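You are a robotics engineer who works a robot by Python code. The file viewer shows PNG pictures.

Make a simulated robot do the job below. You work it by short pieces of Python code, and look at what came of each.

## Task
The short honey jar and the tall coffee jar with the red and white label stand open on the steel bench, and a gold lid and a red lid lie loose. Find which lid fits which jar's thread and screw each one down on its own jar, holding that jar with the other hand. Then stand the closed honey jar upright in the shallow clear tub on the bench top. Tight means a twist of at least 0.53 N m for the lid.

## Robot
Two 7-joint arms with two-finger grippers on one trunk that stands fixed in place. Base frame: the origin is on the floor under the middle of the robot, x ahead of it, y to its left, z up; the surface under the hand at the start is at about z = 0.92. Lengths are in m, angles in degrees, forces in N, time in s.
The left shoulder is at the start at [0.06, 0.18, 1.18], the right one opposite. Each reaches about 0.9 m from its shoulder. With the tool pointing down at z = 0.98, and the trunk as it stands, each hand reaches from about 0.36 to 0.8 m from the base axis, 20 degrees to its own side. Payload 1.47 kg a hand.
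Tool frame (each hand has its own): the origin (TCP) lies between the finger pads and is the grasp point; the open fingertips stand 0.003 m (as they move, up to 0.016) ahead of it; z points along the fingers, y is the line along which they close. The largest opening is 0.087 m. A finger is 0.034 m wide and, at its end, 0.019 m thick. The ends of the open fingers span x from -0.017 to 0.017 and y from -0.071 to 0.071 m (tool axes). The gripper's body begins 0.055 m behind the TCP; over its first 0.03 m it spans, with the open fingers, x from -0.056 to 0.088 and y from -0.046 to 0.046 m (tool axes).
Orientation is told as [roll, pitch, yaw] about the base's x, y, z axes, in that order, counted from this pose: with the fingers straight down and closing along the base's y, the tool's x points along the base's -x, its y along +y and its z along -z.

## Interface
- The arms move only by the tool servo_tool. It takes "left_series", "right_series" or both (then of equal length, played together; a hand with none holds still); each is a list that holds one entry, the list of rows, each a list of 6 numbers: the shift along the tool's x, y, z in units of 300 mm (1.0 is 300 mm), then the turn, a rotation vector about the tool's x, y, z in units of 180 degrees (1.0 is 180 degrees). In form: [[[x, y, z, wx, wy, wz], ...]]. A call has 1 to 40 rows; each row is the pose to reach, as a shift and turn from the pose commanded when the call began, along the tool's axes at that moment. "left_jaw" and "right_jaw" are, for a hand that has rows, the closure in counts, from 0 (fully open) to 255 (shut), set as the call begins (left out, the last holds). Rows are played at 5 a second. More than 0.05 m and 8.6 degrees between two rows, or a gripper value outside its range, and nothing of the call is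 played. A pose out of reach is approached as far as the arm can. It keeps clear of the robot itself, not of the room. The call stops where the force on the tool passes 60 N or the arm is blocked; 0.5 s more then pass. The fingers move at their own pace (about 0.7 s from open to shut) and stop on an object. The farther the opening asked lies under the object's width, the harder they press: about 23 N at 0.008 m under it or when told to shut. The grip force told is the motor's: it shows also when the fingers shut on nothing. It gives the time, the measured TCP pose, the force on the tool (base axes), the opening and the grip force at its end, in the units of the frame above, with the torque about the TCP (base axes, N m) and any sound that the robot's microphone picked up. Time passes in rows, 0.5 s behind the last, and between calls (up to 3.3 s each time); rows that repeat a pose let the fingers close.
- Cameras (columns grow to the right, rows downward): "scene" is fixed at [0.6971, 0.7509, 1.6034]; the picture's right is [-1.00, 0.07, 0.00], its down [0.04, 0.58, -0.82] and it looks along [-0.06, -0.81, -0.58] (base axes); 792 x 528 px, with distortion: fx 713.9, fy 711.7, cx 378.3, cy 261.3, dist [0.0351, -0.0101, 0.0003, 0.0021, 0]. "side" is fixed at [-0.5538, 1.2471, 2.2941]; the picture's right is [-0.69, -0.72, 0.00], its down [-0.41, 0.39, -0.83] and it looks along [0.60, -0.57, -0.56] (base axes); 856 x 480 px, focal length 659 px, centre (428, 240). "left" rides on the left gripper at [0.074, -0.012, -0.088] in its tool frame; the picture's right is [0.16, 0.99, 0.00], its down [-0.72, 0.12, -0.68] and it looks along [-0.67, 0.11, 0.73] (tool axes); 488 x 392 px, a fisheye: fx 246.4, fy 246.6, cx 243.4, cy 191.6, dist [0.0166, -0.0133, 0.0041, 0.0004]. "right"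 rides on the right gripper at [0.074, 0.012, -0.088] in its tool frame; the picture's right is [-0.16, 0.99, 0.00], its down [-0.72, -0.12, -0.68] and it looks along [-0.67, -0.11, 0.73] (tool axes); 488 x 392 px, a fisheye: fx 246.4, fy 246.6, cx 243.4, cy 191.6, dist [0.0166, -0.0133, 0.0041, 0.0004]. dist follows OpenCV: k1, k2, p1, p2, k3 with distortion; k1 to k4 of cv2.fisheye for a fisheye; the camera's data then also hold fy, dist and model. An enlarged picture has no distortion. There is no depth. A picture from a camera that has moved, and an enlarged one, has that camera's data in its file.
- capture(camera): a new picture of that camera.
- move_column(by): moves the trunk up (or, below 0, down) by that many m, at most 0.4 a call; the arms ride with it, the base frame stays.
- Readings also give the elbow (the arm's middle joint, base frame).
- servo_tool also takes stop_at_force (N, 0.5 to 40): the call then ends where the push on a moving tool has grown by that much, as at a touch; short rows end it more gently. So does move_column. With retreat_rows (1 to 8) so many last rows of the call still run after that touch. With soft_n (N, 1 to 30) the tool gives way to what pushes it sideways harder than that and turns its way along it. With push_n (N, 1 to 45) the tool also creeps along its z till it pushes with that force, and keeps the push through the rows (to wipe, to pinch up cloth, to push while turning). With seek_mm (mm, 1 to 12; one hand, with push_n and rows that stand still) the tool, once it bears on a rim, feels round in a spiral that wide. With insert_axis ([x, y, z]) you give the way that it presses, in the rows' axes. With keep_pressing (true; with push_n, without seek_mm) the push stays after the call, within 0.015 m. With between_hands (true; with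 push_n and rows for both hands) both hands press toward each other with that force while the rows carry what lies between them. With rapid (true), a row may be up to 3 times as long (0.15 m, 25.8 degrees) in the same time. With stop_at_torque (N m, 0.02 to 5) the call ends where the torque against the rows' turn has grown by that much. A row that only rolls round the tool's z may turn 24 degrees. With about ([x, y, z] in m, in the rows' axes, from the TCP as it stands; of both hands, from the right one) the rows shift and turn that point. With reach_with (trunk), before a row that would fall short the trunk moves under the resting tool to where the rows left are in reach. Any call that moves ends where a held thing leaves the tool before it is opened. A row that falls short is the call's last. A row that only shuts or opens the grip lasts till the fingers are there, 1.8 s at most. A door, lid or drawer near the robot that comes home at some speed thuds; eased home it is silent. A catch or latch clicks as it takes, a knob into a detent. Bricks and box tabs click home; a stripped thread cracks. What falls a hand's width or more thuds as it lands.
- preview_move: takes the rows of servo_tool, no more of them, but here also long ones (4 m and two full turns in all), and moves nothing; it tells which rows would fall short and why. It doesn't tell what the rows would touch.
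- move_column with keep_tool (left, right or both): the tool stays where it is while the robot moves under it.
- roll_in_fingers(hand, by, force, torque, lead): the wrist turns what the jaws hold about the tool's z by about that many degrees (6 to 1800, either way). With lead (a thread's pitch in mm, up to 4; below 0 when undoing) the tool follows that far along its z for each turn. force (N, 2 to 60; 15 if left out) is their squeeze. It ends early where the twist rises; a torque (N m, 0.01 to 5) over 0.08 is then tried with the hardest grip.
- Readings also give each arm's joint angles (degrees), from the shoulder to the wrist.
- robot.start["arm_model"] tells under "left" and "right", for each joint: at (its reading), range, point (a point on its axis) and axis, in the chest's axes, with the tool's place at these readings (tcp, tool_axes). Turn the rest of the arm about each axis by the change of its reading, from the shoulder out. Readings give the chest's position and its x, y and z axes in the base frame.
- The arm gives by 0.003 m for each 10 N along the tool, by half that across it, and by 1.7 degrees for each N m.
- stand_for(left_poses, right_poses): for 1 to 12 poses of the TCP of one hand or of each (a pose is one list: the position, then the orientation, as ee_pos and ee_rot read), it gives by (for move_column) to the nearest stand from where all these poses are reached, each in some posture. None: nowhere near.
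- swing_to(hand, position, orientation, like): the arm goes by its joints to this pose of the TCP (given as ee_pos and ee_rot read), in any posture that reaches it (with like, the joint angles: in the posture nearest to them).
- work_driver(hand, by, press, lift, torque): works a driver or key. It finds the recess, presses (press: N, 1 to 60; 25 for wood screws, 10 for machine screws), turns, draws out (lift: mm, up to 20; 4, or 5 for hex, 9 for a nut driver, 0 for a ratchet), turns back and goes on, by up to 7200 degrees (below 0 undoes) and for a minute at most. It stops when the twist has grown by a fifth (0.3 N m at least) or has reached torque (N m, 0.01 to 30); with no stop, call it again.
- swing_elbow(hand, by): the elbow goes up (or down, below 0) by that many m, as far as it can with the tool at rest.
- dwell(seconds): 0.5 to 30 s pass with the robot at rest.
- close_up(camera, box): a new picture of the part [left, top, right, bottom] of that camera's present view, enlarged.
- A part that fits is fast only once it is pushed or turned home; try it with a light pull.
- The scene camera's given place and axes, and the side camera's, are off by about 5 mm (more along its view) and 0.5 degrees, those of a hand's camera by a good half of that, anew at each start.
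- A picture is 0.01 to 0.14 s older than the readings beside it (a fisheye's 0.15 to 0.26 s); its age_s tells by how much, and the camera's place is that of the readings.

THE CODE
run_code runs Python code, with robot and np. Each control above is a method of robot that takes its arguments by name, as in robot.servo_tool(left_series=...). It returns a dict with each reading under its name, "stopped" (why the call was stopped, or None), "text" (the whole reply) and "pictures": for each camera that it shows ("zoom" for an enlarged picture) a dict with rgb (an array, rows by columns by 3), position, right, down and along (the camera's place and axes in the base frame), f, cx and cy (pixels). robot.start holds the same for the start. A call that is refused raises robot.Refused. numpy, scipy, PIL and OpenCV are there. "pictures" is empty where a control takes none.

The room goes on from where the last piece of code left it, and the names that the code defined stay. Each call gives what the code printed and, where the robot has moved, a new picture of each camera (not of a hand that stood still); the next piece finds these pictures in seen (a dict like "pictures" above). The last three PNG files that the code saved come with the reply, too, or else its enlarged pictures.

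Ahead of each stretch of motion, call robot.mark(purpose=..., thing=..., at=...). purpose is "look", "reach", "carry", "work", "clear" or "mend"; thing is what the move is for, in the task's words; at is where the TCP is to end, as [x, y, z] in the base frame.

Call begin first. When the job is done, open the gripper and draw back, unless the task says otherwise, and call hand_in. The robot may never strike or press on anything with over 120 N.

Request:
begin()

```text
The code runs in /workdir/runs/start0.
time: 0.0
left_ee_pos: [0.4587, 0.2575, 1.2617]
left_ee_rot: [-0.1, 0.1, 0.0]
left_wrist_force: [-0.1, 0.3, 0.2]
left_moment: [-0.01, -0.01, -0.01]
left_opening: 0.0865
left_grip_force: 0.0
left_joint angles: [1.0, 5.2, 4.4, 104.2, -21.4, 73.1, 10.1]
left_elbow: [0.1314, 0.3019, 1.5163]
right_ee_pos: [0.5527, -0.126, 1.2424]
right_ee_rot: [0.0, 0.0, 0.0]
right_wrist_force: [1.0, 0.2, -0.3]
right_moment: [0.0, -0.02, -0.01]
right_opening: 0.0866
right_grip_force: 0.0
right_joint angles: [-11.3, 24.8, 5.9, 87.9, -22.5, 74.6, 24.2]
right_elbow: [0.2416, -0.2499, 1.491]
trunk travel left (down, up): [-0.18, 0.05]
chest position: [0.0296, -0.0002, 1.1803]
chest axes: [[1.0, 0.0, 0.0], [0.0, 1.0, 0.0], [0.0, 0.0, 1.0]]
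at 0 s; pictures: scene, right, left, side
```

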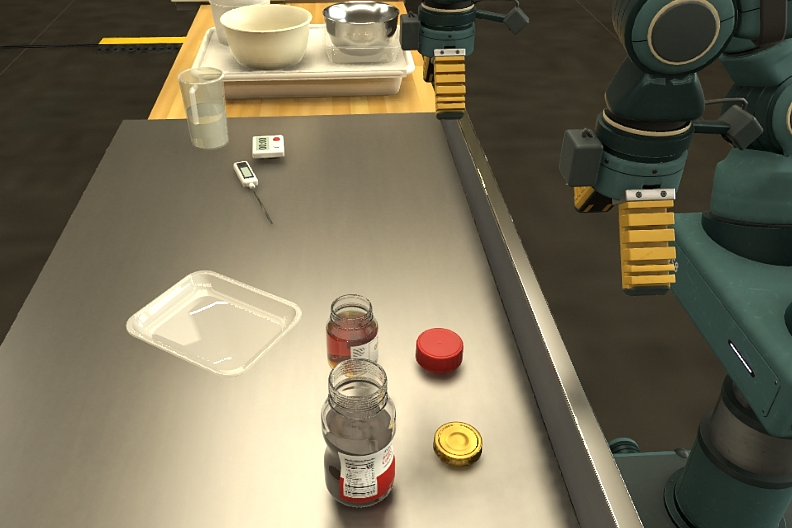

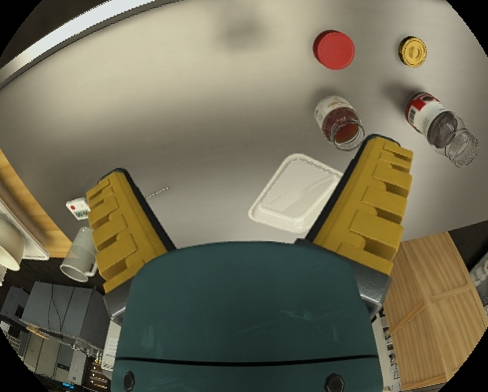

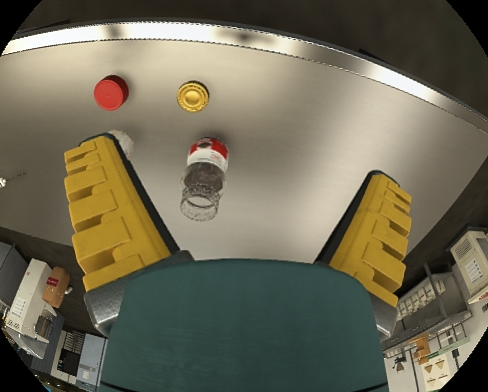

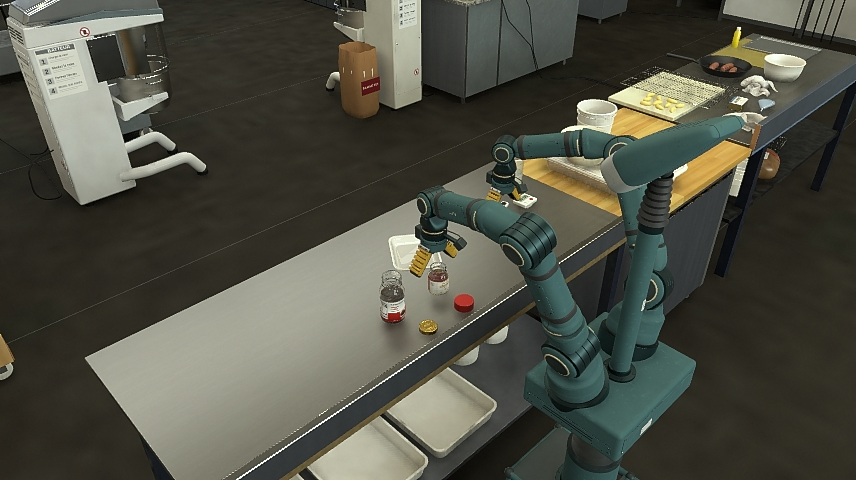

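```python
print(robot.start.keys())
print(robot.start['arm_model'])
for k,p in robot.start['pictures'].items():
    print(k,{a:b for a,b in p.items() if a!='rgb'})
r=robot.close_up(camera='scene',box=[290,280,520,520])
print({a:b for a,b in r['pictures']['zoom'].items() if a!='rgb'}, r['pictures']['zoom']['rgb'].shape)
z1=r['pictures']['zoom']
r=robot.close_up(camera='side',box=[360,220,500,345]); z2=r['pictures']['zoom']
```

```text
dict_keys(['stopped', 'text', 'time', 'left_ee_pos', 'left_ee_rot', 'left_wrist_force', 'left_moment', 'left_opening', 'left_grip_force', 'left_joint angles', 'left_elbow', 'right_ee_pos', 'right_ee_rot', 'right_wrist_force', 'right_moment', 'right_opening', 'right_grip_force', 'right_joint angles', 'right_elbow', 'trunk travel left (down, up)', 'chest position', 'chest axes', 'pictures', 'arm_model'])
{'left': {'at': [1.0, 5.19, 4.36, 104.17, -21.39, 73.05, 10.08], 'range': [[-129.0, 129.0], [-84.0, 118.0], [-147.0, 147.0], [2.0, 147.0], [-164.0, 164.0], [-115.0, 115.0], [-172.0, 172.0]], 'point': [[0.03, 0.1229, -0.1556], [0.03, 0.1797, 0.0], [0.0399, 0.2171, 0.1021], [0.1002, 0.3013, 0.3379], [0.2139, 0.295, 0.34], [0.4291, 0.2568, 0.2734], [0.4291, 0.2568, 0.2034]], 'axis': [[0.0, 0.3429, 0.9394], [-0.0175, 0.9392, -0.3428], [-0.0904, -0.343, -0.935], [0.0583, 0.9354, -0.3488], [-0.9418, 0.1674, 0.2916], [0.175, 0.9846, 0.0], [0.0001, 0.0, 1.0]], 'slides': [False, False, False, False, False, False, False], 'tcp': [0.4291, 0.2568, 0.081], 'tool_axes': [[-1.0, 0.0, 0.0001], [0.0, 1.0, 0.0], [-0.0001, 0.0, -1.0]]}, 'right': {'at': [-11.29, 24.81, 5.9, 87.92, -22.47, 74.65, 24.18], 'range': [[-129.0, 129.0], [-84.0, 118.0], [-147.0, 147.0], [2.0, 147.0], [-164.0, 164.0], [-115.0, 115.0], [-172.0, 172.0]], 'point': [[0.03, -0.1229, -0.1556],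 [0.03, -0.1797, 0.0], [0.0749, -0.2053, 0.0962], [0.2123, -0.2497, 0.3095], [0.3211, -0.2166, 0.3144], [0.5221, -0.1263, 0.2539], [0.5221, -0.1263, 0.1839]], 'axis': [[0.0, 0.3429, -0.9394], [-0.1958, 0.9212, 0.3363], [0.4116, -0.2341, 0.8808], [-0.2862, 0.8844, 0.3688], [0.8797, 0.3951, -0.2648], [-0.4097, 0.9122, 0.0002], [-0.0001, 0.0002, -1.0]], 'slides': [False, False, False, False, False, False, False], 'tcp': [0.5221, -0.1263, 0.0615], 'tool_axes': [[-1.0, -0.0001, 0.0001], [-0.0001, 1.0, 0.0002], [-0.0001, 0.0002, -1.0]]}}
scene {'position': array([0.6971, 0.7509, 1.6034]), 'right': array([-0.9975,  0.0702,  0.    ]), 'down': array([ 0.0406,  0.5775, -0.8154]), 'along': array([-0.0572, -0.8134, -0.5789]), 'f': 713.9, 'cx': 378.3, 'cy': 261.3, 'fy': 711.7, 'dist': array([ 0.0351, -0.0101,  0.0003,  0.0021,  0.    ]), 'model': 'radial', 'age_s': 0.034}
right {'position': array([ 0.4797, -0.1136,  1.3307]), 'right': array([ 1.586e-01,  9.874e-01, -3.000e-04]), 'down': array([ 0.7254, -0.1163,  0.6784]), 'along': array([ 0.6698, -0.1079, -0.7347]), 'f': 246.4, 'cx': 243.4, 'cy': 191.6, 'fy': 246.6, 'dist': array([ 0.0166, -0.0133,  0.0041,  0.0004]), 'model': 'fisheye', 'age_s': 0.241}
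left {'position': array([0.3844, 0.2452, 1.3486]), 'right': array([-0.1582,  0.9874,  0.0016]), 'down': array([0.7239, 0.1149, 0.6802]), 'along': array([ 0.6714,  0.1087, -0.733 ]), 'f': 246.4, 'cx': 243.4, 'cy': 191.6, 'fy': 246.6, 'dist': array([ 0.0166, -0.0133,  0.0041,  0.0004]), 'model': 'fisheye', 'age_s': 0.223}
side {'position': array([-0.5538,  1.2471,  2.2941]), 'right': array([-0.6897, -0.7241,  0.    ]), 'down': array([-0.4058,  0.3865, -0.8282]), 'along': array([ 0.5997, -0.5712, -0.5605]), 'f': 659.4, 'cx': 428.0, 'cy': 240.0, 'age_s': 0.025}
{'position': array([0.6971, 0.7509, 1.6034]), 'right': array([-0.9975,  0.0702,  0.    ]), 'down': array([ 0.0406,  0.5775, -0.8154]), 'along': array([-0.0572, -0.8134, -0.5789]), 'f': 1560.6, 'cx': 338.0, 'cy': -41.0, 'age_s': 0.034} (524, 792, 3)
at 0 s; pictures: 002_zoom.png, 003_zoom.png
```

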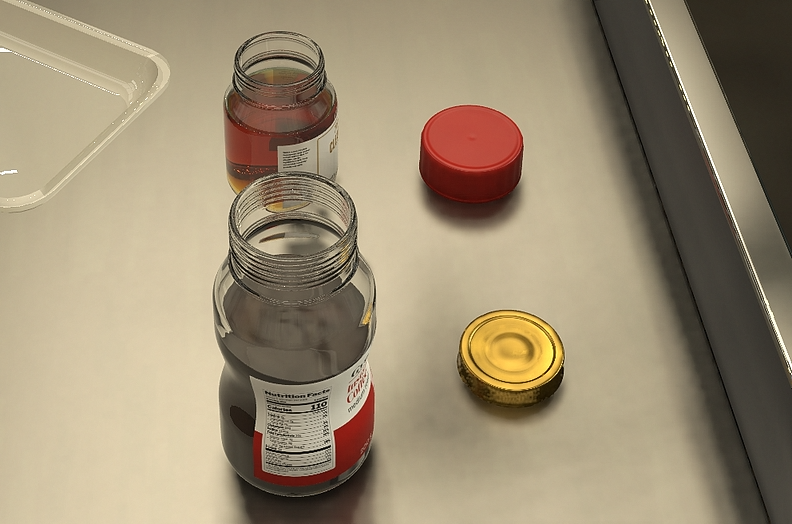

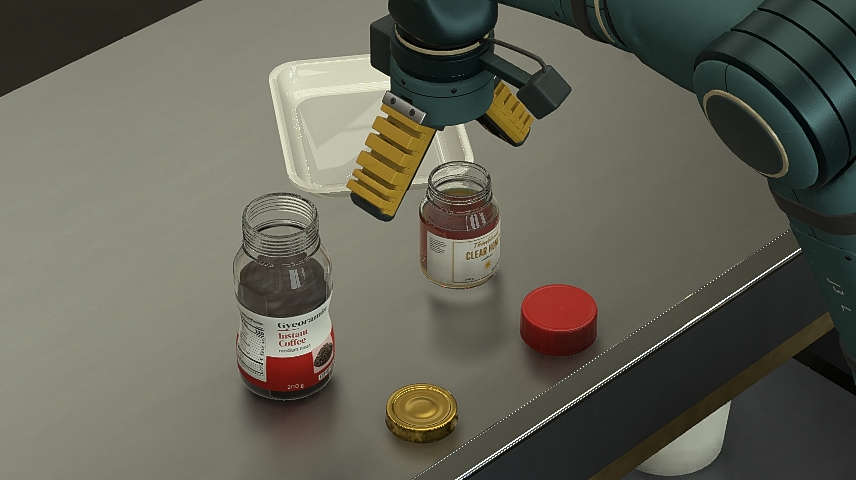

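```python
import cv2, pickle
from PIL import Image
from scipy.spatial.transform import Rotation as Rot
from scipy.optimize import least_squares
def proj(p,X):
    X=np.atleast_2d(X)-p['position']
    x=X@p['right'];y=X@p['down'];z=X@p['along']
    fx=p['f'];fy=p.get('fy',fx);m=p.get('model')
    a=x/z;b=y/z
    if m=='fisheye':
        r=np.hypot(x,y);th=np.arctan2(r,z);k=p['dist']
        td=th*(1+k[0]*th**2+k[1]*th**4+k[2]*th**6+k[3]*th**8)
        a=x/np.maximum(r,1e-9)*td;b=y/np.maximum(r,1e-9)*td
    elif m=='radial':
        k1,k2,p1,p2,k3=p['dist'];r2=a*a+b*b;s=1+k1*r2+k2*r2**2+k3*r2**3
        a,b=a*s+2*p1*a*b+p2*(r2+2*a*a),b*s+p1*(r2+2*b*b)+2*p2*a*b
    return np.c_[fx*a+p['cx'],fy*b+p['cy']]
def ray(p,u,v):
    fx=p['f'];fy=p.get('fy',fx);m=p.get('model')
    K=np.array([[fx,0,p['cx']],[0,fy,p['cy']],[0,0,1]])
    pt=np.array([[[u,v]]],float)
    if m=='fisheye': a,b=cv2.fisheye.undistortPoints(pt,K,np.array(p['dist']))[0,0]
    elif m=='radial': a,b=cv2.undistortPoints(pt,K,np.array(p['dist']))[0,0]
    else: a,b=(u-p['cx'])/fx,(v-p['cy'])/fy
    d=a*p['right']+b*p['down']+p['along']
    return d/np.linalg.norm(d)
def onz(p,u,v,z):
    d=ray(p,u,v);return p['position']+d*(z-p['position'][2])/d[2]
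def tri(obs):
    A=np.zeros((3,3));b=np.zeros(3)
    for p,u,v in obs:
        d=ray(p,u,v);M=np.eye(3)-np.outer(d,d);A+=M;b+=M@p['position']
    X=np.linalg.solve(A,b)
    return X,[np.linalg.norm(np.cross(X-p['position'],ray(p,u,v))) for p,u,v in obs]
def zoom(cam,box,name=None):
    p=robot.close_up(camera=cam,box=[int(b) for b in box])['pictures']['zoom']
    if name: Image.fromarray(p['rgb']).save(name)
    return p
S=robot.start['pictures']
print('red',tri([(z1,471.5,138),(z2,558.5,308)]))
print('gold',tri([(z1,512,348),(z2,421.5,406)]))
print('coffee',tri([(z1,293,216),(z2,280.5,216)]))
print('honey',tri([(z1,279.5,58),(z2,459,178)]))
Z={}
Z['sh']=zoom('scene',[290,285,422,373],'a.png')
Z['sc']=zoom('scene',[290,345,422,433],'b.png')
Z['sl']=zoom('scene',[385,315,517,403],'c.png')
```

```text
red (array([0.56171953, 0.02407419, 0.94307388]), [np.float64(0.0006733996671100548), np.float64(0.0006733996671099002)])
gold (array([0.56117702, 0.18335483, 0.93157171]), [np.float64(0.0005790463311319796), np.float64(0.0005790463311320925)])
coffee (array([0.68100208, 0.22321105, 1.07923503]), [np.float64(0.0012211264305988252), np.float64(0.0012211264305989468)])
honey (array([0.68093327, 0.02526707, 1.0154546 ]), [np.float64(0.0006476200107661854), np.float64(0.0006476200107662146)])
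at 0 s; pictures: a.png, b.png, c.png
```

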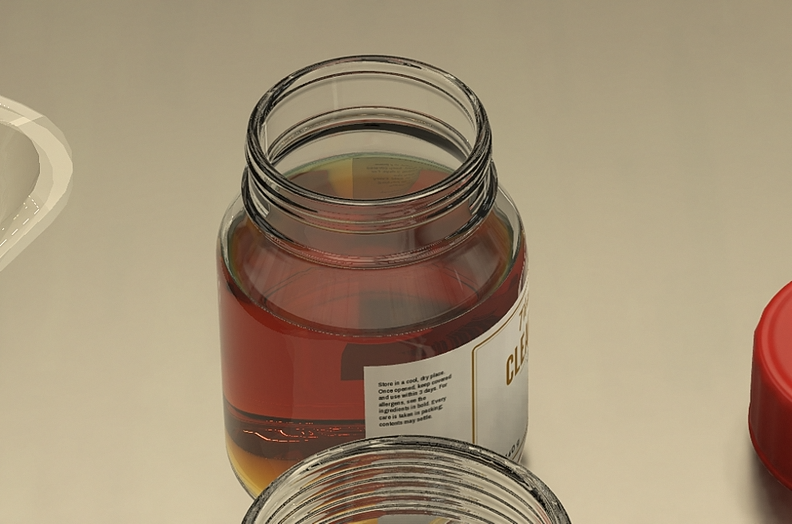

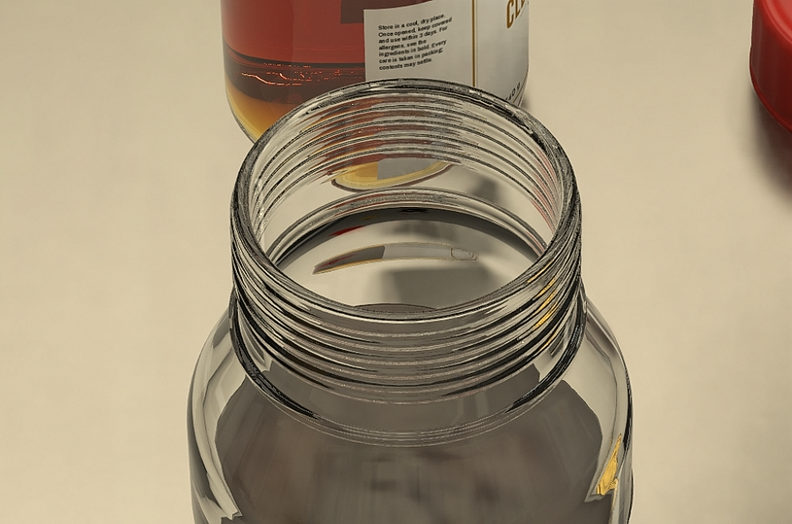

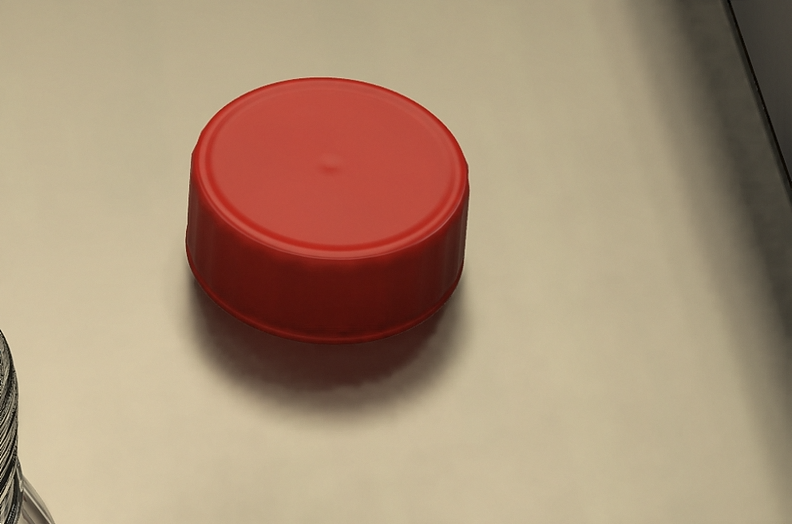

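```python
Z['sg']=zoom('scene',[392,400,524,488],'a.png')
Z['r1']=zoom('right',[295,15,485,175],'b.png')
Z['l1']=zoom('left',[75,60,265,225],'c.png')
```

```text
at 0 s; pictures: a.png, b.png, c.png
```

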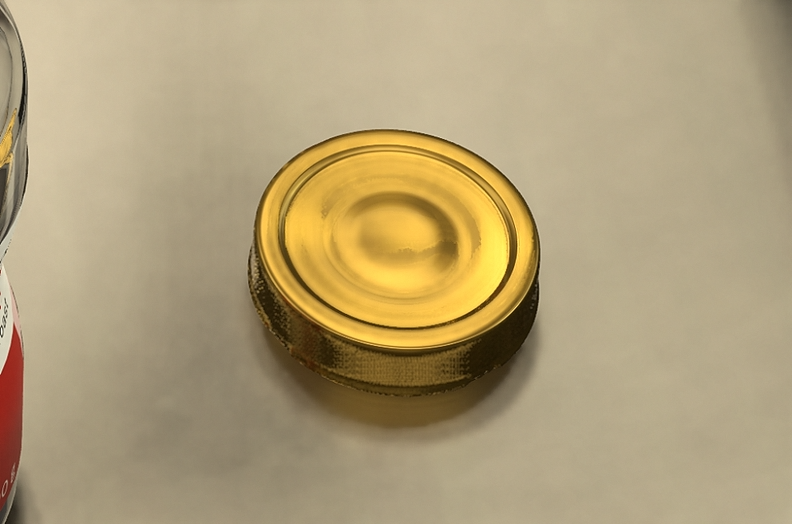

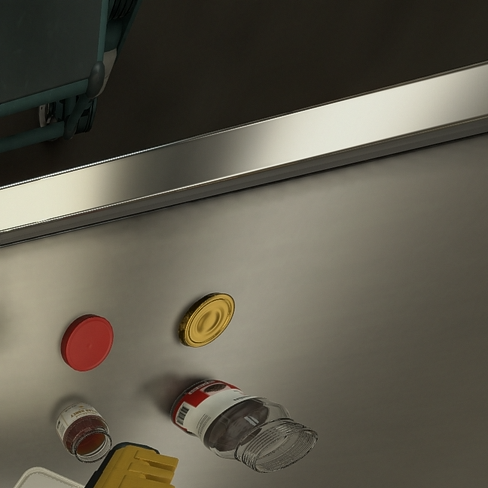

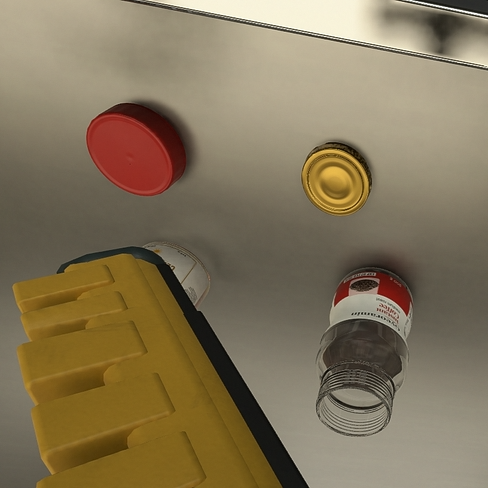

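```python
def circ(c,r,n=200):
    t=np.linspace(0,2*np.pi,n);return np.c_[c[0]+r*np.cos(t),c[1]+r*np.sin(t),np.full(n,c[2])]
def fitc(p,pts,z):
    P=np.array([onz(p,u,v,z) for u,v in pts])[:,:2]
    s=least_squares(lambda q:np.hypot(*(P-q[:2]).T)-q[2],[*P.mean(0),0.03])
    return s.x.round(4),np.abs(s.fun).max().round(4)
print('honey rim',fitc(Z['sh'],[(247,135),(367,55),(491,132),(370,202)],1.0155))
print('coffee rim',fitc(Z['sc'],[(233,200),(405,79),(577,200),(405,320)],1.079))
print('red',fitc(Z['sl'],[(191,160),(325,77),(469,175),(335,259)],0.943))
print('gold',fitc(Z['sg'],[(254,232),(388,129),(540,250),(405,352)],0.9316))
print('red',tri([(Z['sl'],329,164),(z2,558.5,308),(Z['l1'],129,156),(Z['r1'],90,343)]))
print('gold',tri([(Z['sg'],397,237),(z2,421.5,406),(Z['l1'],336,181),(Z['r1'],210,320)]))
print('coffee',tri([(Z['sc'],405,198),(z2,280.5,216),(Z['l1'],353.5,409),(Z['r1'],287,451)]))
print('honey',tri([(Z['sh'],369,128),(z2,459,178),(Z['r1'],94,447)]))
print('red',tri([(Z['l1'],129,156),(Z['r1'],90,343)]))
print('gold',tri([(Z['l1'],336,181),(Z['r1'],210,320)]))
print('coffee',tri([(Z['l1'],353.5,409),(Z['r1'],287,451)]))
Z['s_c']=zoom('side',[350,260,470,340],'a.png')
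Z['tub']=zoom('scene',[110,255,320,390],'b.png')
Z['cb']=zoom('scene',[280,400,450,520],'c.png')
```

```text
honey rim (array([0.6811, 0.024 , 0.0263]), np.float64(0.0007))
coffee rim (array([0.6812, 0.2201, 0.0295]), np.float64(0.0003))
red (array([0.5613, 0.0225, 0.0317]), np.float64(0.0004))
gold (array([0.5615, 0.1834, 0.0288]), np.float64(0.0))
red (array([0.5594724 , 0.02116671, 0.94213754]), [np.float64(0.0017200799276016776), np.float64(0.003875076290870609), np.float64(0.005081619445784024), np.float64(0.0008767062558886846)])
gold (array([0.55966724, 0.18190355, 0.92920439]), [np.float64(0.0013667911064887826), np.float64(0.0027431970327677414), np.float64(0.004737762957593717), np.float64(0.0009776341867188357)])
coffee (array([0.68051909, 0.22198891, 1.07876368]), [np.float64(0.0013749923814697007), np.float64(0.002053320715813338), np.float64(0.002833000558210494), np.float64(0.0017089314508195051)])
honey (array([0.68155622, 0.0227765 , 1.01313237]), [np.float64(0.0009689333873757181), np.float64(0.0015390760353573253), np.float64(0.0010596967158087154)])
red (array([0.55625265, 0.02004669, 0.9456906 ]), [np.float64(0.0020745221451197574), np.float64(0.0020745221451195653)])
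gold (array([0.55779629, 0.18153314, 0.92890243]), [np.float64(0.0028422083967547655), np.float64(0.0028422083967545903)])
coffee (array([0.67788035, 0.22039412, 1.08071775]), [np.float64(0.0016525455864157337), np.float64(0.0016525455864158883)])
at 0 s; pictures: a.png, b.png, c.png
```

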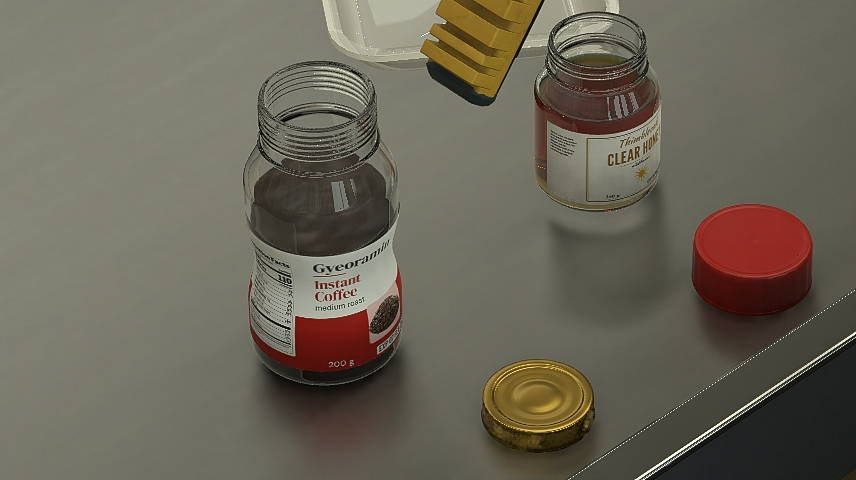

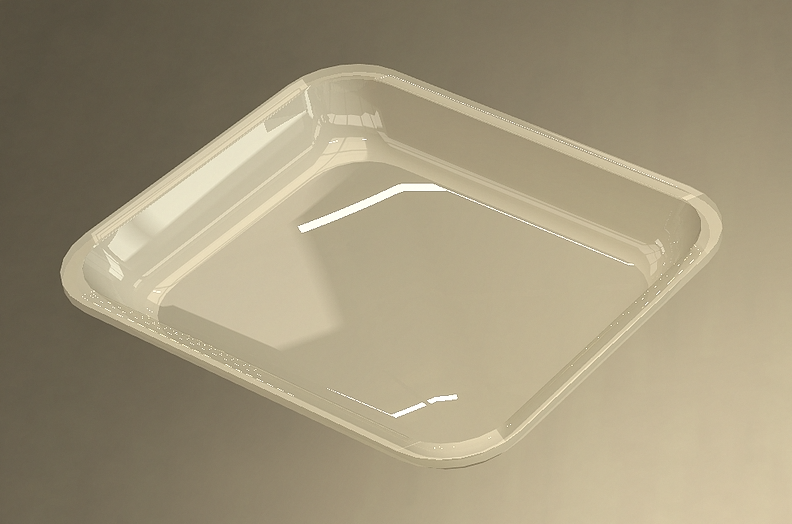

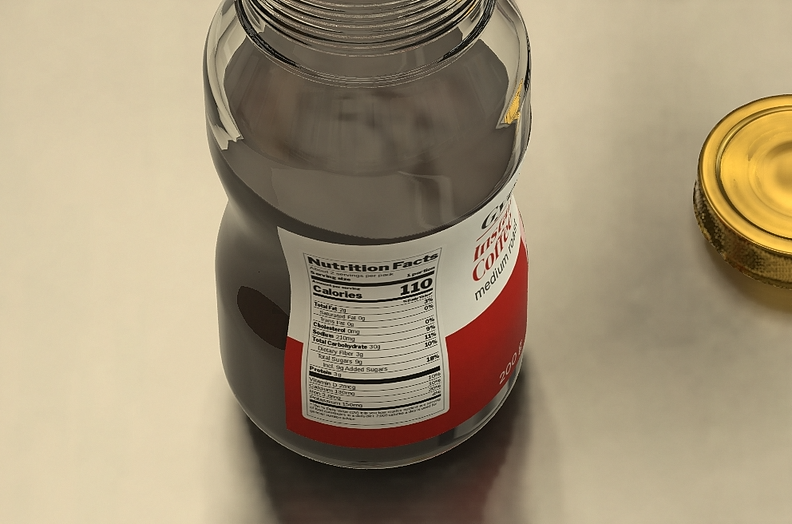

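```python
def overlay(p,curves,name,scale=1):
    im=p['rgb'].copy()
    if scale!=1: im=cv2.resize(im,None,fx=scale,fy=scale,interpolation=cv2.INTER_CUBIC)
    for C in curves:
        uv=(proj(p,C)+0.5)*scale-0.5
        for u,v in uv[::2]:
            if 0<=u<im.shape[1]-1 and 0<=v<im.shape[0]-1: im[int(round(v)),int(round(u))]=(0,255,255)
    Image.fromarray(im).save(name)
def sil(p,c,u,v):
    # radius and height at which the ray is tangent to a cylinder about c
    d=ray(p,u,v);o=p['position'];t=((np.array(c[:2])-o[:2])@d[:2])/(d[:2]@d[:2]);X=o+t*d
    return round(np.linalg.norm(X[:2]-c[:2]),4),round(X[2],4)
cC=np.array([0.681,0.222]);cH=np.array([0.681,0.024])
for uv in [(244,185),(400,185),(251,250),(394,250),(249,310),(404,310)]: print('coffee',uv,sil(Z['s_c'],cC,*uv))
for uv in [(534,100),(661,100),(535,170),(660,170)]: print('honey',uv,sil(Z['s_c'],cH,*uv))
for uv in [(205,100),(532,100),(224,205),(522,205),(216,280),(529,270)]: print('coffee',uv,sil(Z['cb'],cC,*uv))
for uv in [(217,270),(528,270),(224,420),(527,420)]: print('honey',uv,sil(Z['sh'],cH,*uv))
# bottom of lids
for z in [0.91,0.915,0.92]:
    print(z,fitc(Z['sl'],[(186,245),(240,320),(330,344),(410,326),(464,260)],z),fitc(Z['sg'],[(248,280),(300,365),(400,397),(480,378),(538,300)],z))
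# upstand: lines in scene & side, left
def lineplane(p,a,b):
    n=np.cross(ray(p,*a),ray(p,*b));n/=np.linalg.norm(n);return n,n@p['position']
Z['up']=zoom('scene',[400,90,560,200],'a.png')
Z['up2']=zoom('side',[540,170,680,260],'b.png')
Z['tub2']=zoom('right',[230,130,370,250],'c.png')
```

```text
coffee (244, 185) (np.float64(0.041), np.float64(1.0237))
coffee (400, 185) (np.float64(0.0392), np.float64(1.0193))
coffee (251, 250) (np.float64(0.0391), np.float64(0.9804))
coffee (394, 250) (np.float64(0.0352), np.float64(0.9761))
coffee (249, 310) (np.float64(0.0418), np.float64(0.94))
coffee (404, 310) (np.float64(0.0397), np.float64(0.9352))
honey (534, 100) (np.float64(0.0351), np.float64(0.9717))
honey (661, 100) (np.float64(0.0348), np.float64(0.9728))
honey (535, 170) (np.float64(0.0346), np.float64(0.9227))
honey (660, 170) (np.float64(0.0351), np.float64(0.9238))
coffee (205, 100) (np.float64(0.0403), np.float64(1.0187))
coffee (532, 100) (np.float64(0.0401), np.float64(1.0151))
coffee (224, 205) (np.float64(0.0373), np.float64(0.9794))
coffee (522, 205) (np.float64(0.0381), np.float64(0.976))
coffee (216, 280) (np.float64(0.0406), np.float64(0.9511))
coffee (529, 270) (np.float64(0.0403), np.float64(0.951))
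honey (217, 270) (np.float64(0.0352), np.float64(0.977))
honey (528, 270) (np.float64(0.0348), np.float64(0.9741))
honey (224, 420) (np.float64(0.0355), np.float64(0.9314))
honey (527, 420) (np.float64(0.0346), np.float64(0.9282))
0.91 (array([0.5597, 0.014 , 0.033 ]), np.float64(0.0003)) (array([0.5599, 0.176 , 0.0298]), np.float64(0.0003))
0.915 (array([0.5607, 0.0194, 0.0327]), np.float64(0.0003)) (array([0.5608, 0.1802, 0.0296]), np.float64(0.0003))
0.92 (array([0.5617, 0.0247, 0.0325]), np.float64(0.0003)) (array([0.5618, 0.1843, 0.0294]), np.float64(0.0003))
at 0 s; pictures: a.png, b.png, c.png
```

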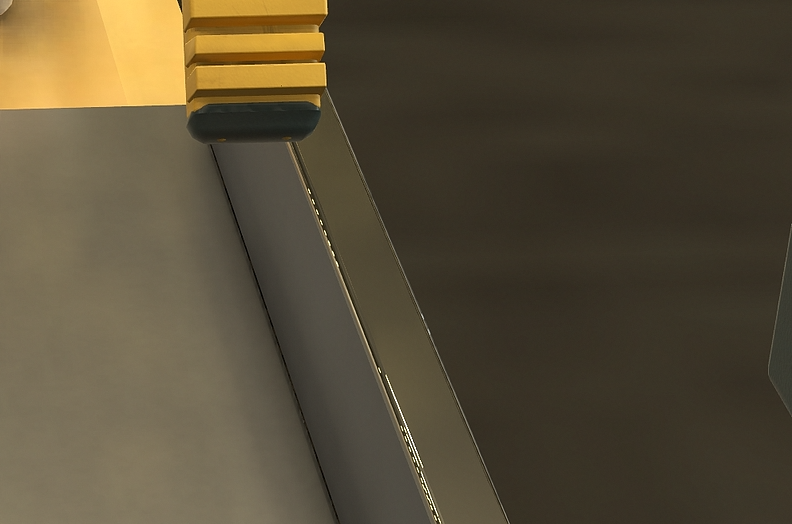

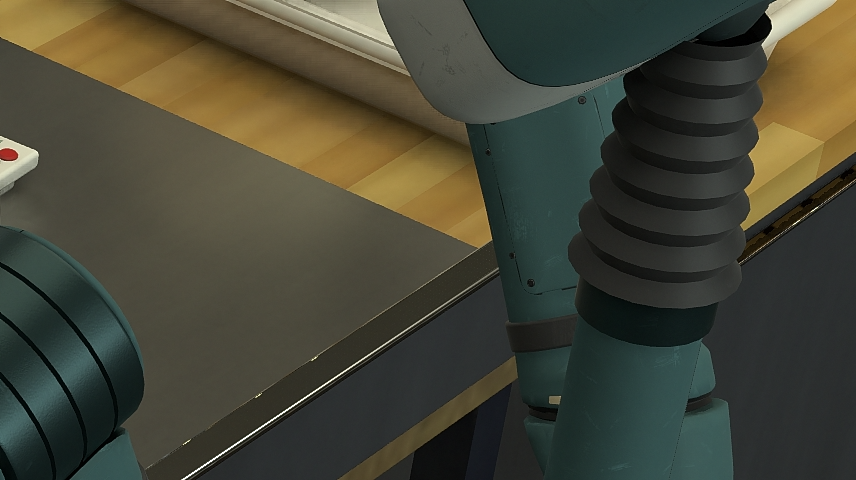

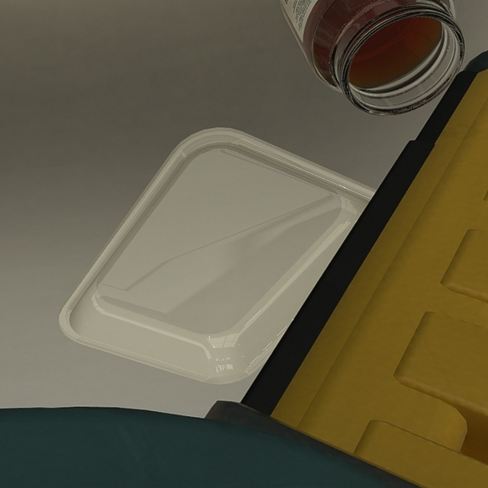

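```python
for uv in [(211,146),(333,522)]: print(onz(Z['up'],*uv,0.918))
print(onz(z1,596,10,0.918),onz(z1,768,520,0.918))
def onx(p,u,v,x):
    d=ray(p,u,v);return p['position']+d*(x-p['position'][0])/d[0]
x0=onz(z1,596,10,0.918)[0]
print(onx(Z['up'],290,145,x0),onx(Z['up'],433,520,x0),onx(z1,647,2,x0),onx(z1,790,370,x0))
print(onx(z2,412,478,x0),onx(z2,786,231,x0))
# tub
for z in [0.94,0.95,0.96]:
    a=np.array([onz(Z['tub'],*uv,z) for uv in [(60,272),(350,63),(723,230),(450,466)]])
    print(z,a.round(3).tolist(),a.mean(0))
    print('  r',np.array([onz(Z['tub2'],*uv,z) for uv in [(60,330),(203,128),(235,381)]]).round(3).tolist())
    print('  s',np.array([onz(z2,*uv,z) for uv in [(274,67),(298,188)]]).round(3).tolist())
print(robot.start['text'])
```

```text
[ 0.44740804 -0.75917339  0.918     ]
[ 0.44949905 -0.40104885  0.918     ]
[ 0.44720489 -0.13526512  0.918     ] [0.4475853  0.28994686 0.918     ]
[ 0.44720489 -0.55821557  1.00860763] [ 0.44720489 -0.24913747  1.00774344] [ 0.44720489 -0.02127991  1.0107882 ] [0.44720489 0.27335201 1.01211059]
[0.44720489 0.30209023 1.00626917] [ 0.44720489 -0.12632898  1.00764864]
0.94 [[1.001, -0.049, 0.94], [0.909, -0.177, 0.94], [0.752, -0.056, 0.94], [0.844, 0.065, 0.94]] [ 0.87628373 -0.05437876  0.94      ]
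  r [[0.92, -0.171, 0.94], [0.753, -0.06, 0.94], [1.004, -0.039, 0.94]]
  s [[1.004, -0.043, 0.94], [0.842, 0.069, 0.94]]
0.95 [[0.996, -0.037, 0.95], [0.906, -0.163, 0.95], [0.751, -0.044, 0.95], [0.842, 0.075, 0.95]] [ 0.87358274 -0.0422401   0.95      ]
  r [[0.909, -0.17, 0.95], [0.746, -0.062, 0.95], [0.991, -0.041, 0.95]]
  s [[0.992, -0.033, 0.95], [0.832, 0.078, 0.95]]
0.96 [[0.991, -0.025, 0.96], [0.903, -0.149, 0.96], [0.75, -0.032, 0.96], [0.839, 0.086, 0.96]] [ 0.87088175 -0.03010144  0.96      ]
  r [[0.897, -0.168, 0.96], [0.739, -0.063, 0.96], [0.978, -0.043, 0.96]]
  s [[0.981, -0.024, 0.96], [0.821, 0.086, 0.96]]
time: 0.0
left_ee_pos: [0.4587, 0.2575, 1.2617]
left_ee_rot: [-0.1, 0.1, 0.0]
left_wrist_force: [-0.1, 0.3, 0.2]
left_moment: [-0.01, -0.01, -0.01]
left_opening: 0.0865
left_grip_force: 0.0
left_joint angles: [1.0, 5.2, 4.4, 104.2, -21.4, 73.1, 10.1]
left_elbow: [0.1314, 0.3019, 1.5163]
right_ee_pos: [0.5527, -0.126, 1.2424]
right_ee_rot: [0.0, 0.0, 0.0]
right_wrist_force: [1.0, 0.2, -0.3]
right_moment: [0.0, -0.02, -0.01]
right_opening: 0.0866
right_grip_force: 0.0
right_joint angles: [-11.3, 24.8, 5.9, 87.9, -22.5, 74.6, 24.2]
right_elbow: [0.2416, -0.2499, 1.491]
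trunk travel left (down, up): [-0.18, 0.05]
chest position: [0.0296, -0.0002, 1.1803]
chest axes: [[1.0, 0.0, 0.0], [0.0, 1.0, 0.0], [0.0, 0.0, 1.0]]
at 0 s; pictures: none, as the robot has not moved
```

```python
Z['g1']=zoom('scene',[520,0,792,310],'a.png')
Z['g2']=zoom('side',[385,175,505,285],'b.png')
Z['g3']=zoom('scene',[380,0,560,125],'c.png')
```

```text
at 0 s; pictures: a.png, b.png, c.png
```

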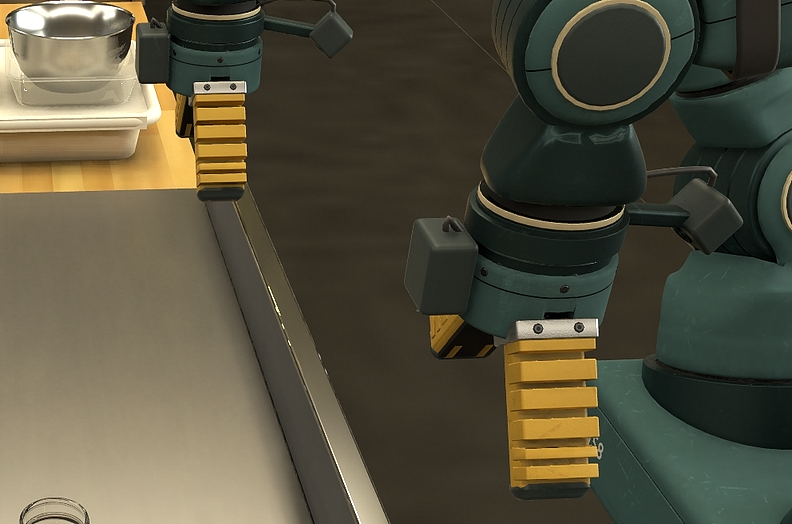

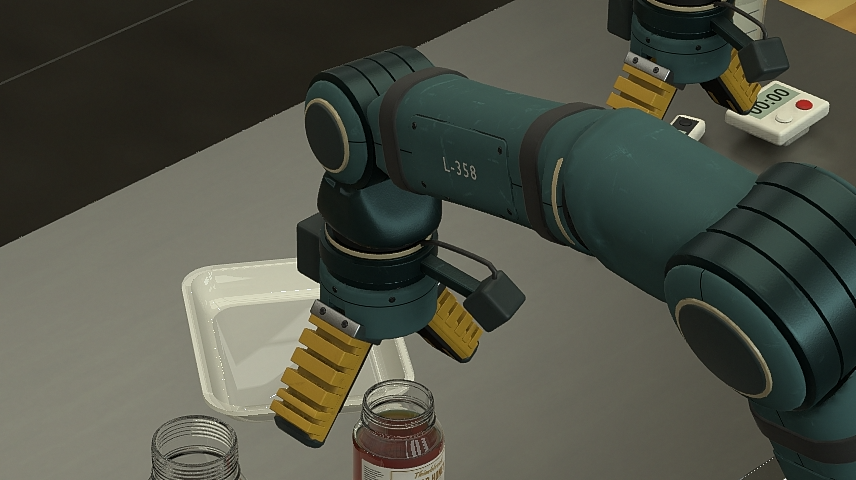

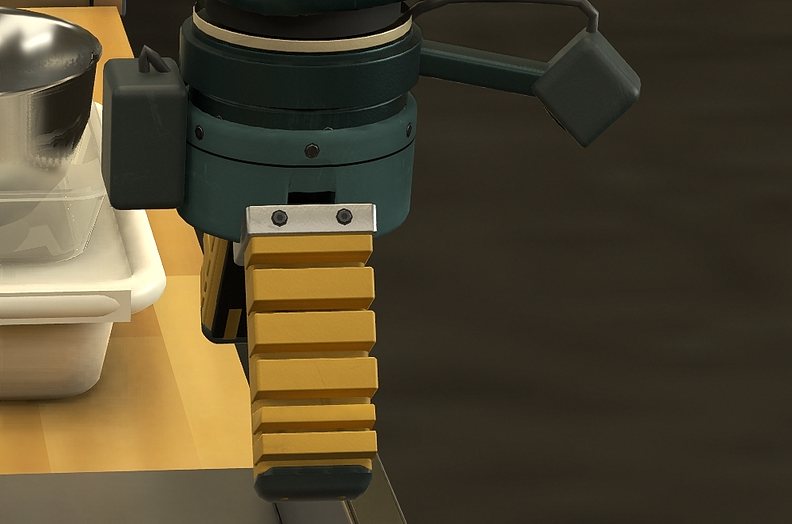

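```python
R0=np.diag([-1.,1,-1])
def Rm(rpy): return Rot.from_euler('xyz',rpy,degrees=True).as_matrix()@R0
def rpy(R): return Rot.from_matrix(R@R0.T).as_euler('xyz',degrees=True)
st=robot.start
def totool(st,h,X): return (X-np.array(st[h+'_ee_pos']))@Rm(st[h+'_ee_rot'])
def ontoolx(p,st,h,u,v,x):
    R=Rm(st[h+'_ee_rot']);o=totool(st,h,p['position']);d=ray(p,u,v)@R
    return (o+d*(x-o[0])/d[0]).round(4)
im=cv2.resize(S['left']['rgb'][110:350,40:440],None,fx=3,fy=3,interpolation=cv2.INTER_CUBIC);Image.fromarray(im).save('a.png')
for uv in [(105,137),(113,137),(170,255),(180,252),(376,175),(370,173),(315,262),(329,264)]:
    print(uv,ontoolx(S['left'],st,'left',*uv,0.017),ontoolx(S['left'],st,'left',*uv,-0.017))
for uv in [(320,446),(372,345),(271,408),(303,430)]:
    print(uv,ontoolx(Z['g2'],st,'left',*uv,0.017))
def ontooly(p,st,h,u,v,y):
    R=Rm(st[h+'_ee_rot']);o=totool(st,h,p['position']);d=ray(p,u,v)@R
    return (o+d*(y-o[1])/d[1]).round(4)
for uv in [(105,207),(105,90),(585,147),(641,90),(590,30)]: print(uv,ontooly(Z['g3'],st,'right',*uv,0.02))
for uv in [(180,190),(412,190),(183,30),(420,30)]: print(uv,ontooly(Z['g3'],st,'right',*uv,0.0))
for uv in [(522,65),(700,55),(612,60)]: print(uv,ontooly(Z['g1'],st,'left',*uv,0.03))
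```

```text
(105, 137) [ 0.017  -0.0657  0.0011] [-0.017  -0.0972  0.0531]
(113, 137) [ 0.017  -0.0617  0.0016] [-0.017  -0.0909  0.0538]
(170, 255) [ 0.017  -0.023  -0.0524] [-0.017  -0.0293 -0.0321]
(180, 252) [ 0.017  -0.0205 -0.0511] [-0.017  -0.0252 -0.03  ]
(376, 175) [ 0.017   0.063  -0.0013] [-0.017   0.1077  0.0493]
(370, 173) [ 0.017   0.0596 -0.0005] [-0.017   0.1022  0.0505]
(315, 262) [ 0.017   0.0181 -0.0509] [-0.017   0.0361 -0.0297]
(329, 264) [ 0.017   0.0226 -0.0515] [-0.017   0.0434 -0.0306]
(320, 446) [0.017 0.069 0.001]
(372, 345) [ 0.017   0.0264 -0.0513]
(271, 408) [ 0.017   0.107  -0.0464]
(303, 430) [ 0.017   0.0824 -0.0178]
(105, 207) [-0.0575  0.02   -0.0669]
(105, 90) [-0.0581  0.02   -0.1006]
(585, 147) [ 0.0826  0.02   -0.0812]
(641, 90) [ 0.0972  0.02   -0.0974]
(590, 30) [ 0.0803  0.02   -0.1146]
(180, 190) [-0.0331  0.     -0.0646]
(412, 190) [ 0.0368  0.     -0.063 ]
(183, 30) [-0.0338  0.     -0.1113]
(420, 30) [ 0.0355  0.     -0.1099]
(522, 65) [-0.0381  0.03   -0.1863]
(700, 55) [ 0.0338  0.03   -0.1886]
(612, 60) [-0.0019  0.03   -0.1874]
at 0 s; pictures: a.png
```

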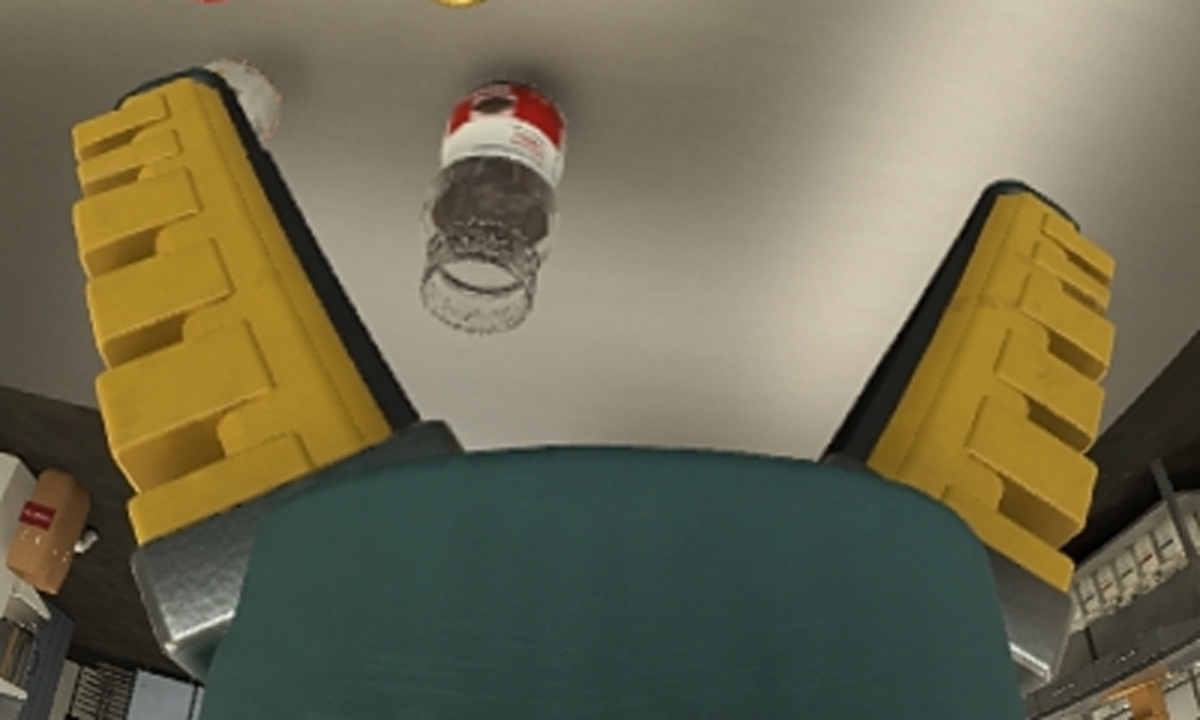

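```python
AM=robot.start['arm_model']
def fk(h,q,chest):
    m=AM[h];R=np.eye(3);t=np.zeros(3);pts=[]
    for i in range(7):
        a=np.array(m['axis'][i]);a=a/np.linalg.norm(a);p=np.array(m['point'][i])
        pts.append(R@p+t+chest)
        Ri=Rot.from_rotvec(a*np.radians(q[i]-m['at'][i])).as_matrix()
        t=t+R@(p-Ri@p);R=R@Ri
    return R@np.array(m['tcp'])+t+chest,R@np.array(m['tool_axes']).T,np.array(pts)
def ik(h,P,R,q0,chest,w=0.0003):
    rg=np.array(AM[h]['range'])
    def f(q):
        p,r,_=fk(h,q,chest)
        return np.r_[(p-P)*10,Rot.from_matrix(r@R.T).as_rotvec()*2,(q-q0)*w]
    s=least_squares(f,np.clip(q0,rg[:,0]+1,rg[:,1]-1),bounds=(rg[:,0],rg[:,1]))
    return s.x,np.linalg.norm(s.fun[:6])
def side(phi,tilt):
    p,t=np.radians([phi,tilt]);z=np.array([np.cos(p)*np.cos(t),np.sin(p)*np.cos(t),-np.sin(t)])
    x=np.array([np.cos(p)*np.sin(t),np.sin(p)*np.sin(t),np.cos(t)]);return np.c_[x,np.cross(z,x),z]
def down(yaw): return Rm([0,0,yaw])
from scipy.spatial.transform import Slerp
chest=np.array(st['chest position'])
def sim(h,q,poses,n=12):
    P0,Ra,_=fk(h,q,chest)
    for nm,P,R in poses:
        sl=Slerp([0,1],Rot.from_matrix([Ra,R]));e=0
        for s in np.linspace(0,1,n+1)[1:]:
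            q,er=ik(h,P0+(P-P0)*s,sl(s).as_matrix(),q,chest);e=max(e,er)
        pts=fk(h,q,chest)[2]
        print(nm,q.round(0),round(e,4),'elbow',pts[3].round(3),'wrist',pts[5].round(3));P0,Ra=P,R
    return q
qR=np.array(st['right_joint angles']);qL=np.array(st['left_joint angles'])
def sg(c,z,phi,tilt,back=0.015):
    R=side(phi,tilt);return np.r_[c[:2],z]-R[:,2]*back,R
sim('right',qR,[('pre0',np.array([0.60,0.0,1.12]),side(65,25)),('pre',*sg(cC,0.975,55,15,0.09)),('coffee',*sg(cC,0.975,55,15)),('pre',*sg(cC,0.975,55,15,0.09)),('preh',*sg(cH,0.96,50,15,0.08)),('honey',*sg(cH,0.96,50,15)),('tub',*sg([0.87,-0.062],0.962,38,15))])
sim('left',qL,[('red',np.array([0.56,0.022,0.94]),down(120)),('cof',np.array([0.681,0.222,1.1]),down(140)),('t',np.array([0.681,0.222,1.1]),down(0)),('t',np.array([0.681,0.222,1.1]),down(-160))])
sim('left',qL,[('gold',np.array([0.56,0.182,0.935]),down(120)),('hon',np.array([0.681,0.024,1.03]),down(125)),('t',np.array([0.681,0.024,1.03]),down(0)),('t',np.array([0.681,0.024,1.03]),down(-170))])
print(robot.stand_for(right_poses=[[0.681,0.222,1.1,0,0,0]])['text'])
```

```text
pre0 [ 17.  40.  26. 109.  74.  24.  43.] 0.0003 elbow [ 0.312 -0.323  1.403] wrist [ 0.526 -0.158  1.201]
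pre [ -1.  66.  18.  98. 137.  36. -14.] 0.0002 elbow [ 0.407 -0.203  1.293] wrist [ 5.250e-01 -1.000e-03  1.048e+00]
coffee [ -6.  76.  19.  81. 135.  29. -11.] 0.0 elbow [ 0.418 -0.154  1.247] wrist [0.566 0.058 1.029]
pre [ -1.  66.  18.  98. 137.  36. -14.] 0.0 elbow [ 0.407 -0.203  1.293] wrist [ 5.250e-01 -1.000e-03  1.048e+00]
preh [ 18.  58.  14. 107. 118.  41.  -5.] 0.0 elbow [ 0.374 -0.322  1.303] wrist [ 0.512 -0.178  1.031]
honey [ 13.  65.  16.  97. 120.  38.  -4.] 0.0 elbow [ 0.398 -0.285  1.271] wrist [ 0.552 -0.129  1.014]
tub [ 8. 81.  8. 46. 91. 30. 44.] 0.0001 elbow [ 0.422 -0.232  1.182] wrist [ 0.712 -0.185  1.016]
red [-27.  57. -17.  95.  -9.  35. 144.] 0.0001 elbow [0.354 0.108 1.386] wrist [0.56  0.022 1.132]
cof [-11.  50. -21.  64.  -4.  67. 138.] 0.0 elbow [0.358 0.21  1.39 ] wrist [0.681 0.222 1.292]
t [  4.  48.   7.  64. -27.  70.  11.] 0.0 elbow [0.356 0.267 1.375] wrist [0.681 0.222 1.292]
t [  17.   53.   35.   64.  -48.   77. -139.] 0.0 elbow [0.359 0.315 1.341] wrist [0.681 0.222 1.292]
gold [-12.  49. -20. 101. -10.  31. 128.] 0.0001 elbow [0.355 0.203 1.395] wrist [0.56  0.182 1.127]
hon [-23.  63. -18.  61.  -4.  62. 141.] 0.0 elbow [0.378 0.11  1.346] wrist [0.681 0.024 1.222]
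t [-11.  62.   7.  61. -29.  65.  29.] 0.0 elbow [0.392 0.162 1.332] wrist [0.681 0.024 1.222]
t [   2.   67.   35.   61.  -54.   74. -131.] 0.0001 elbow [0.406 0.208 1.293] wrist [0.681 0.024 1.222]
by: None
at 0 s; pictures: scene, side
```

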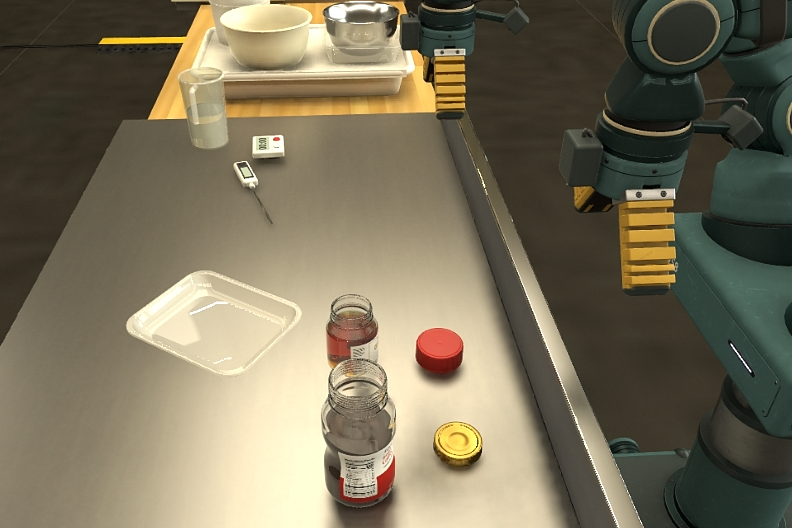

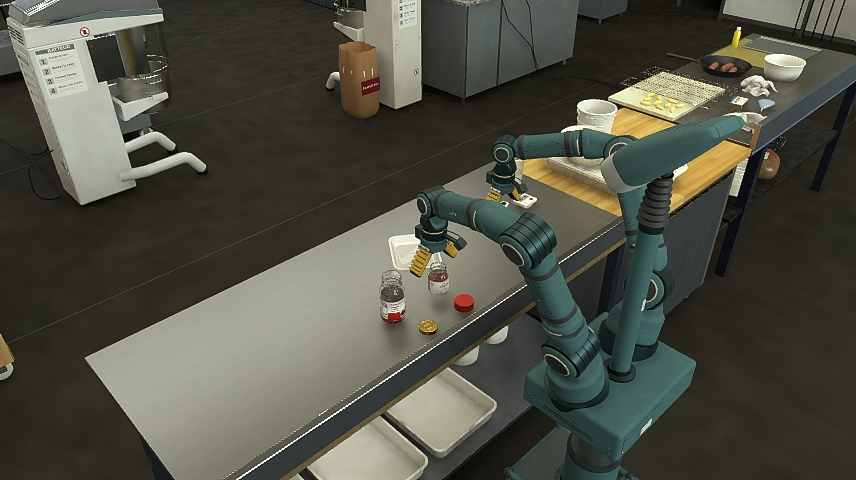

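```python
from scipy.interpolate import PchipInterpolator, CubicSpline
last=dict(robot.start)
def meas(h): return np.array(last[h+'_ee_pos']),Rm(last[h+'_ee_rot'])
cmd={h:meas(h) for h in ('left','right')}
cmd['left']=(cmd['left'][0],down(0))
def torows(h,poses):
    P0,Ra=cmd[h]
    return [[float(v) for v in np.r_[(P-P0)@Ra/0.3,Rot.from_matrix(Ra.T@R).as_rotvec()/np.pi]] for P,R in poses]
def ease(n,a=0.25):
    t=np.linspace(0,1,1001);v=np.minimum(1,np.minimum(t,1-t)/a+0.08);s=np.cumsum(v);s=(s-s[0])/(s[-1]-s[0])
    return np.interp(np.arange(1,n+1)/n,t,s)
def bez(ctrl,m=400):
    from math import comb
    t=np.linspace(0,1,m)[:,None];k=len(ctrl)-1
    return sum(comb(k,i)*t**i*(1-t)**(k-i)*np.array(c,float) for i,c in enumerate(ctrl))
def path(h,ctrl,R,n,rot=(0,1),start=None):
    P0,Ra=start or cmd[h];B=bez([P0]+list(ctrl));L=np.r_[0,np.cumsum(np.linalg.norm(np.diff(B,axis=0),axis=1))]
    L=L/L[-1] if L[-1]>0 else np.linspace(0,1,len(L))
    sl=Slerp([0,1],Rot.from_matrix([Ra,Ra if R is None else R]))
    return [(np.array([np.interp(s,L,B[:,i]) for i in range(3)]),sl(np.clip((s-rot[0])/(rot[1]-rot[0]),0,1)).as_matrix()) for s in ease(n)]
def show(r,hs=('left','right')):
    print('t',r.get('time'),'stopped:',r['stopped'],'chest',r.get('chest position'))
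    for h in hs: print(h,*[f"{k}={r.get(h+'_'+k)}" for k in ('ee_pos','ee_rot','wrist_force','moment','opening','grip_force','joint angles','elbow')])
    for k in r:
        if k not in robot.start: print(k,r[k])
def go(left=None,right=None,**kw):
    global last
    a={}
    if left: a['left_series']=[torows('left',left)]
    if right: a['right_series']=[torows('right',right)]
    r=robot.servo_tool(**a,**kw);last=r
    for h,p in (('left',left),('right',right)):
        if p: cmd[h]=p[-1] if (r['stopped'] is None and 'push_n' not in kw and 'soft_n' not in kw) else meas(h)
    show(r);return r
def prev(left=None,right=None):
    a={}
    if left: a['left_series']=[torows('left',left)]
    if right: a['right_series']=[torows('right',right)]
    r=robot.preview_move(**a);print(r['text']);return r
pl=path('left',[[0.56,0.022,1.10],[0.56,0.022,1.00]],down(125),22)
r=prev(left=pl);print({k:v for k,v in r.items() if k!='text'})
```

```text
every row is in reach
{'stopped': None, 'every row is in reach': '', 'pictures': {}}
at 0 s; pictures: scene, side
```

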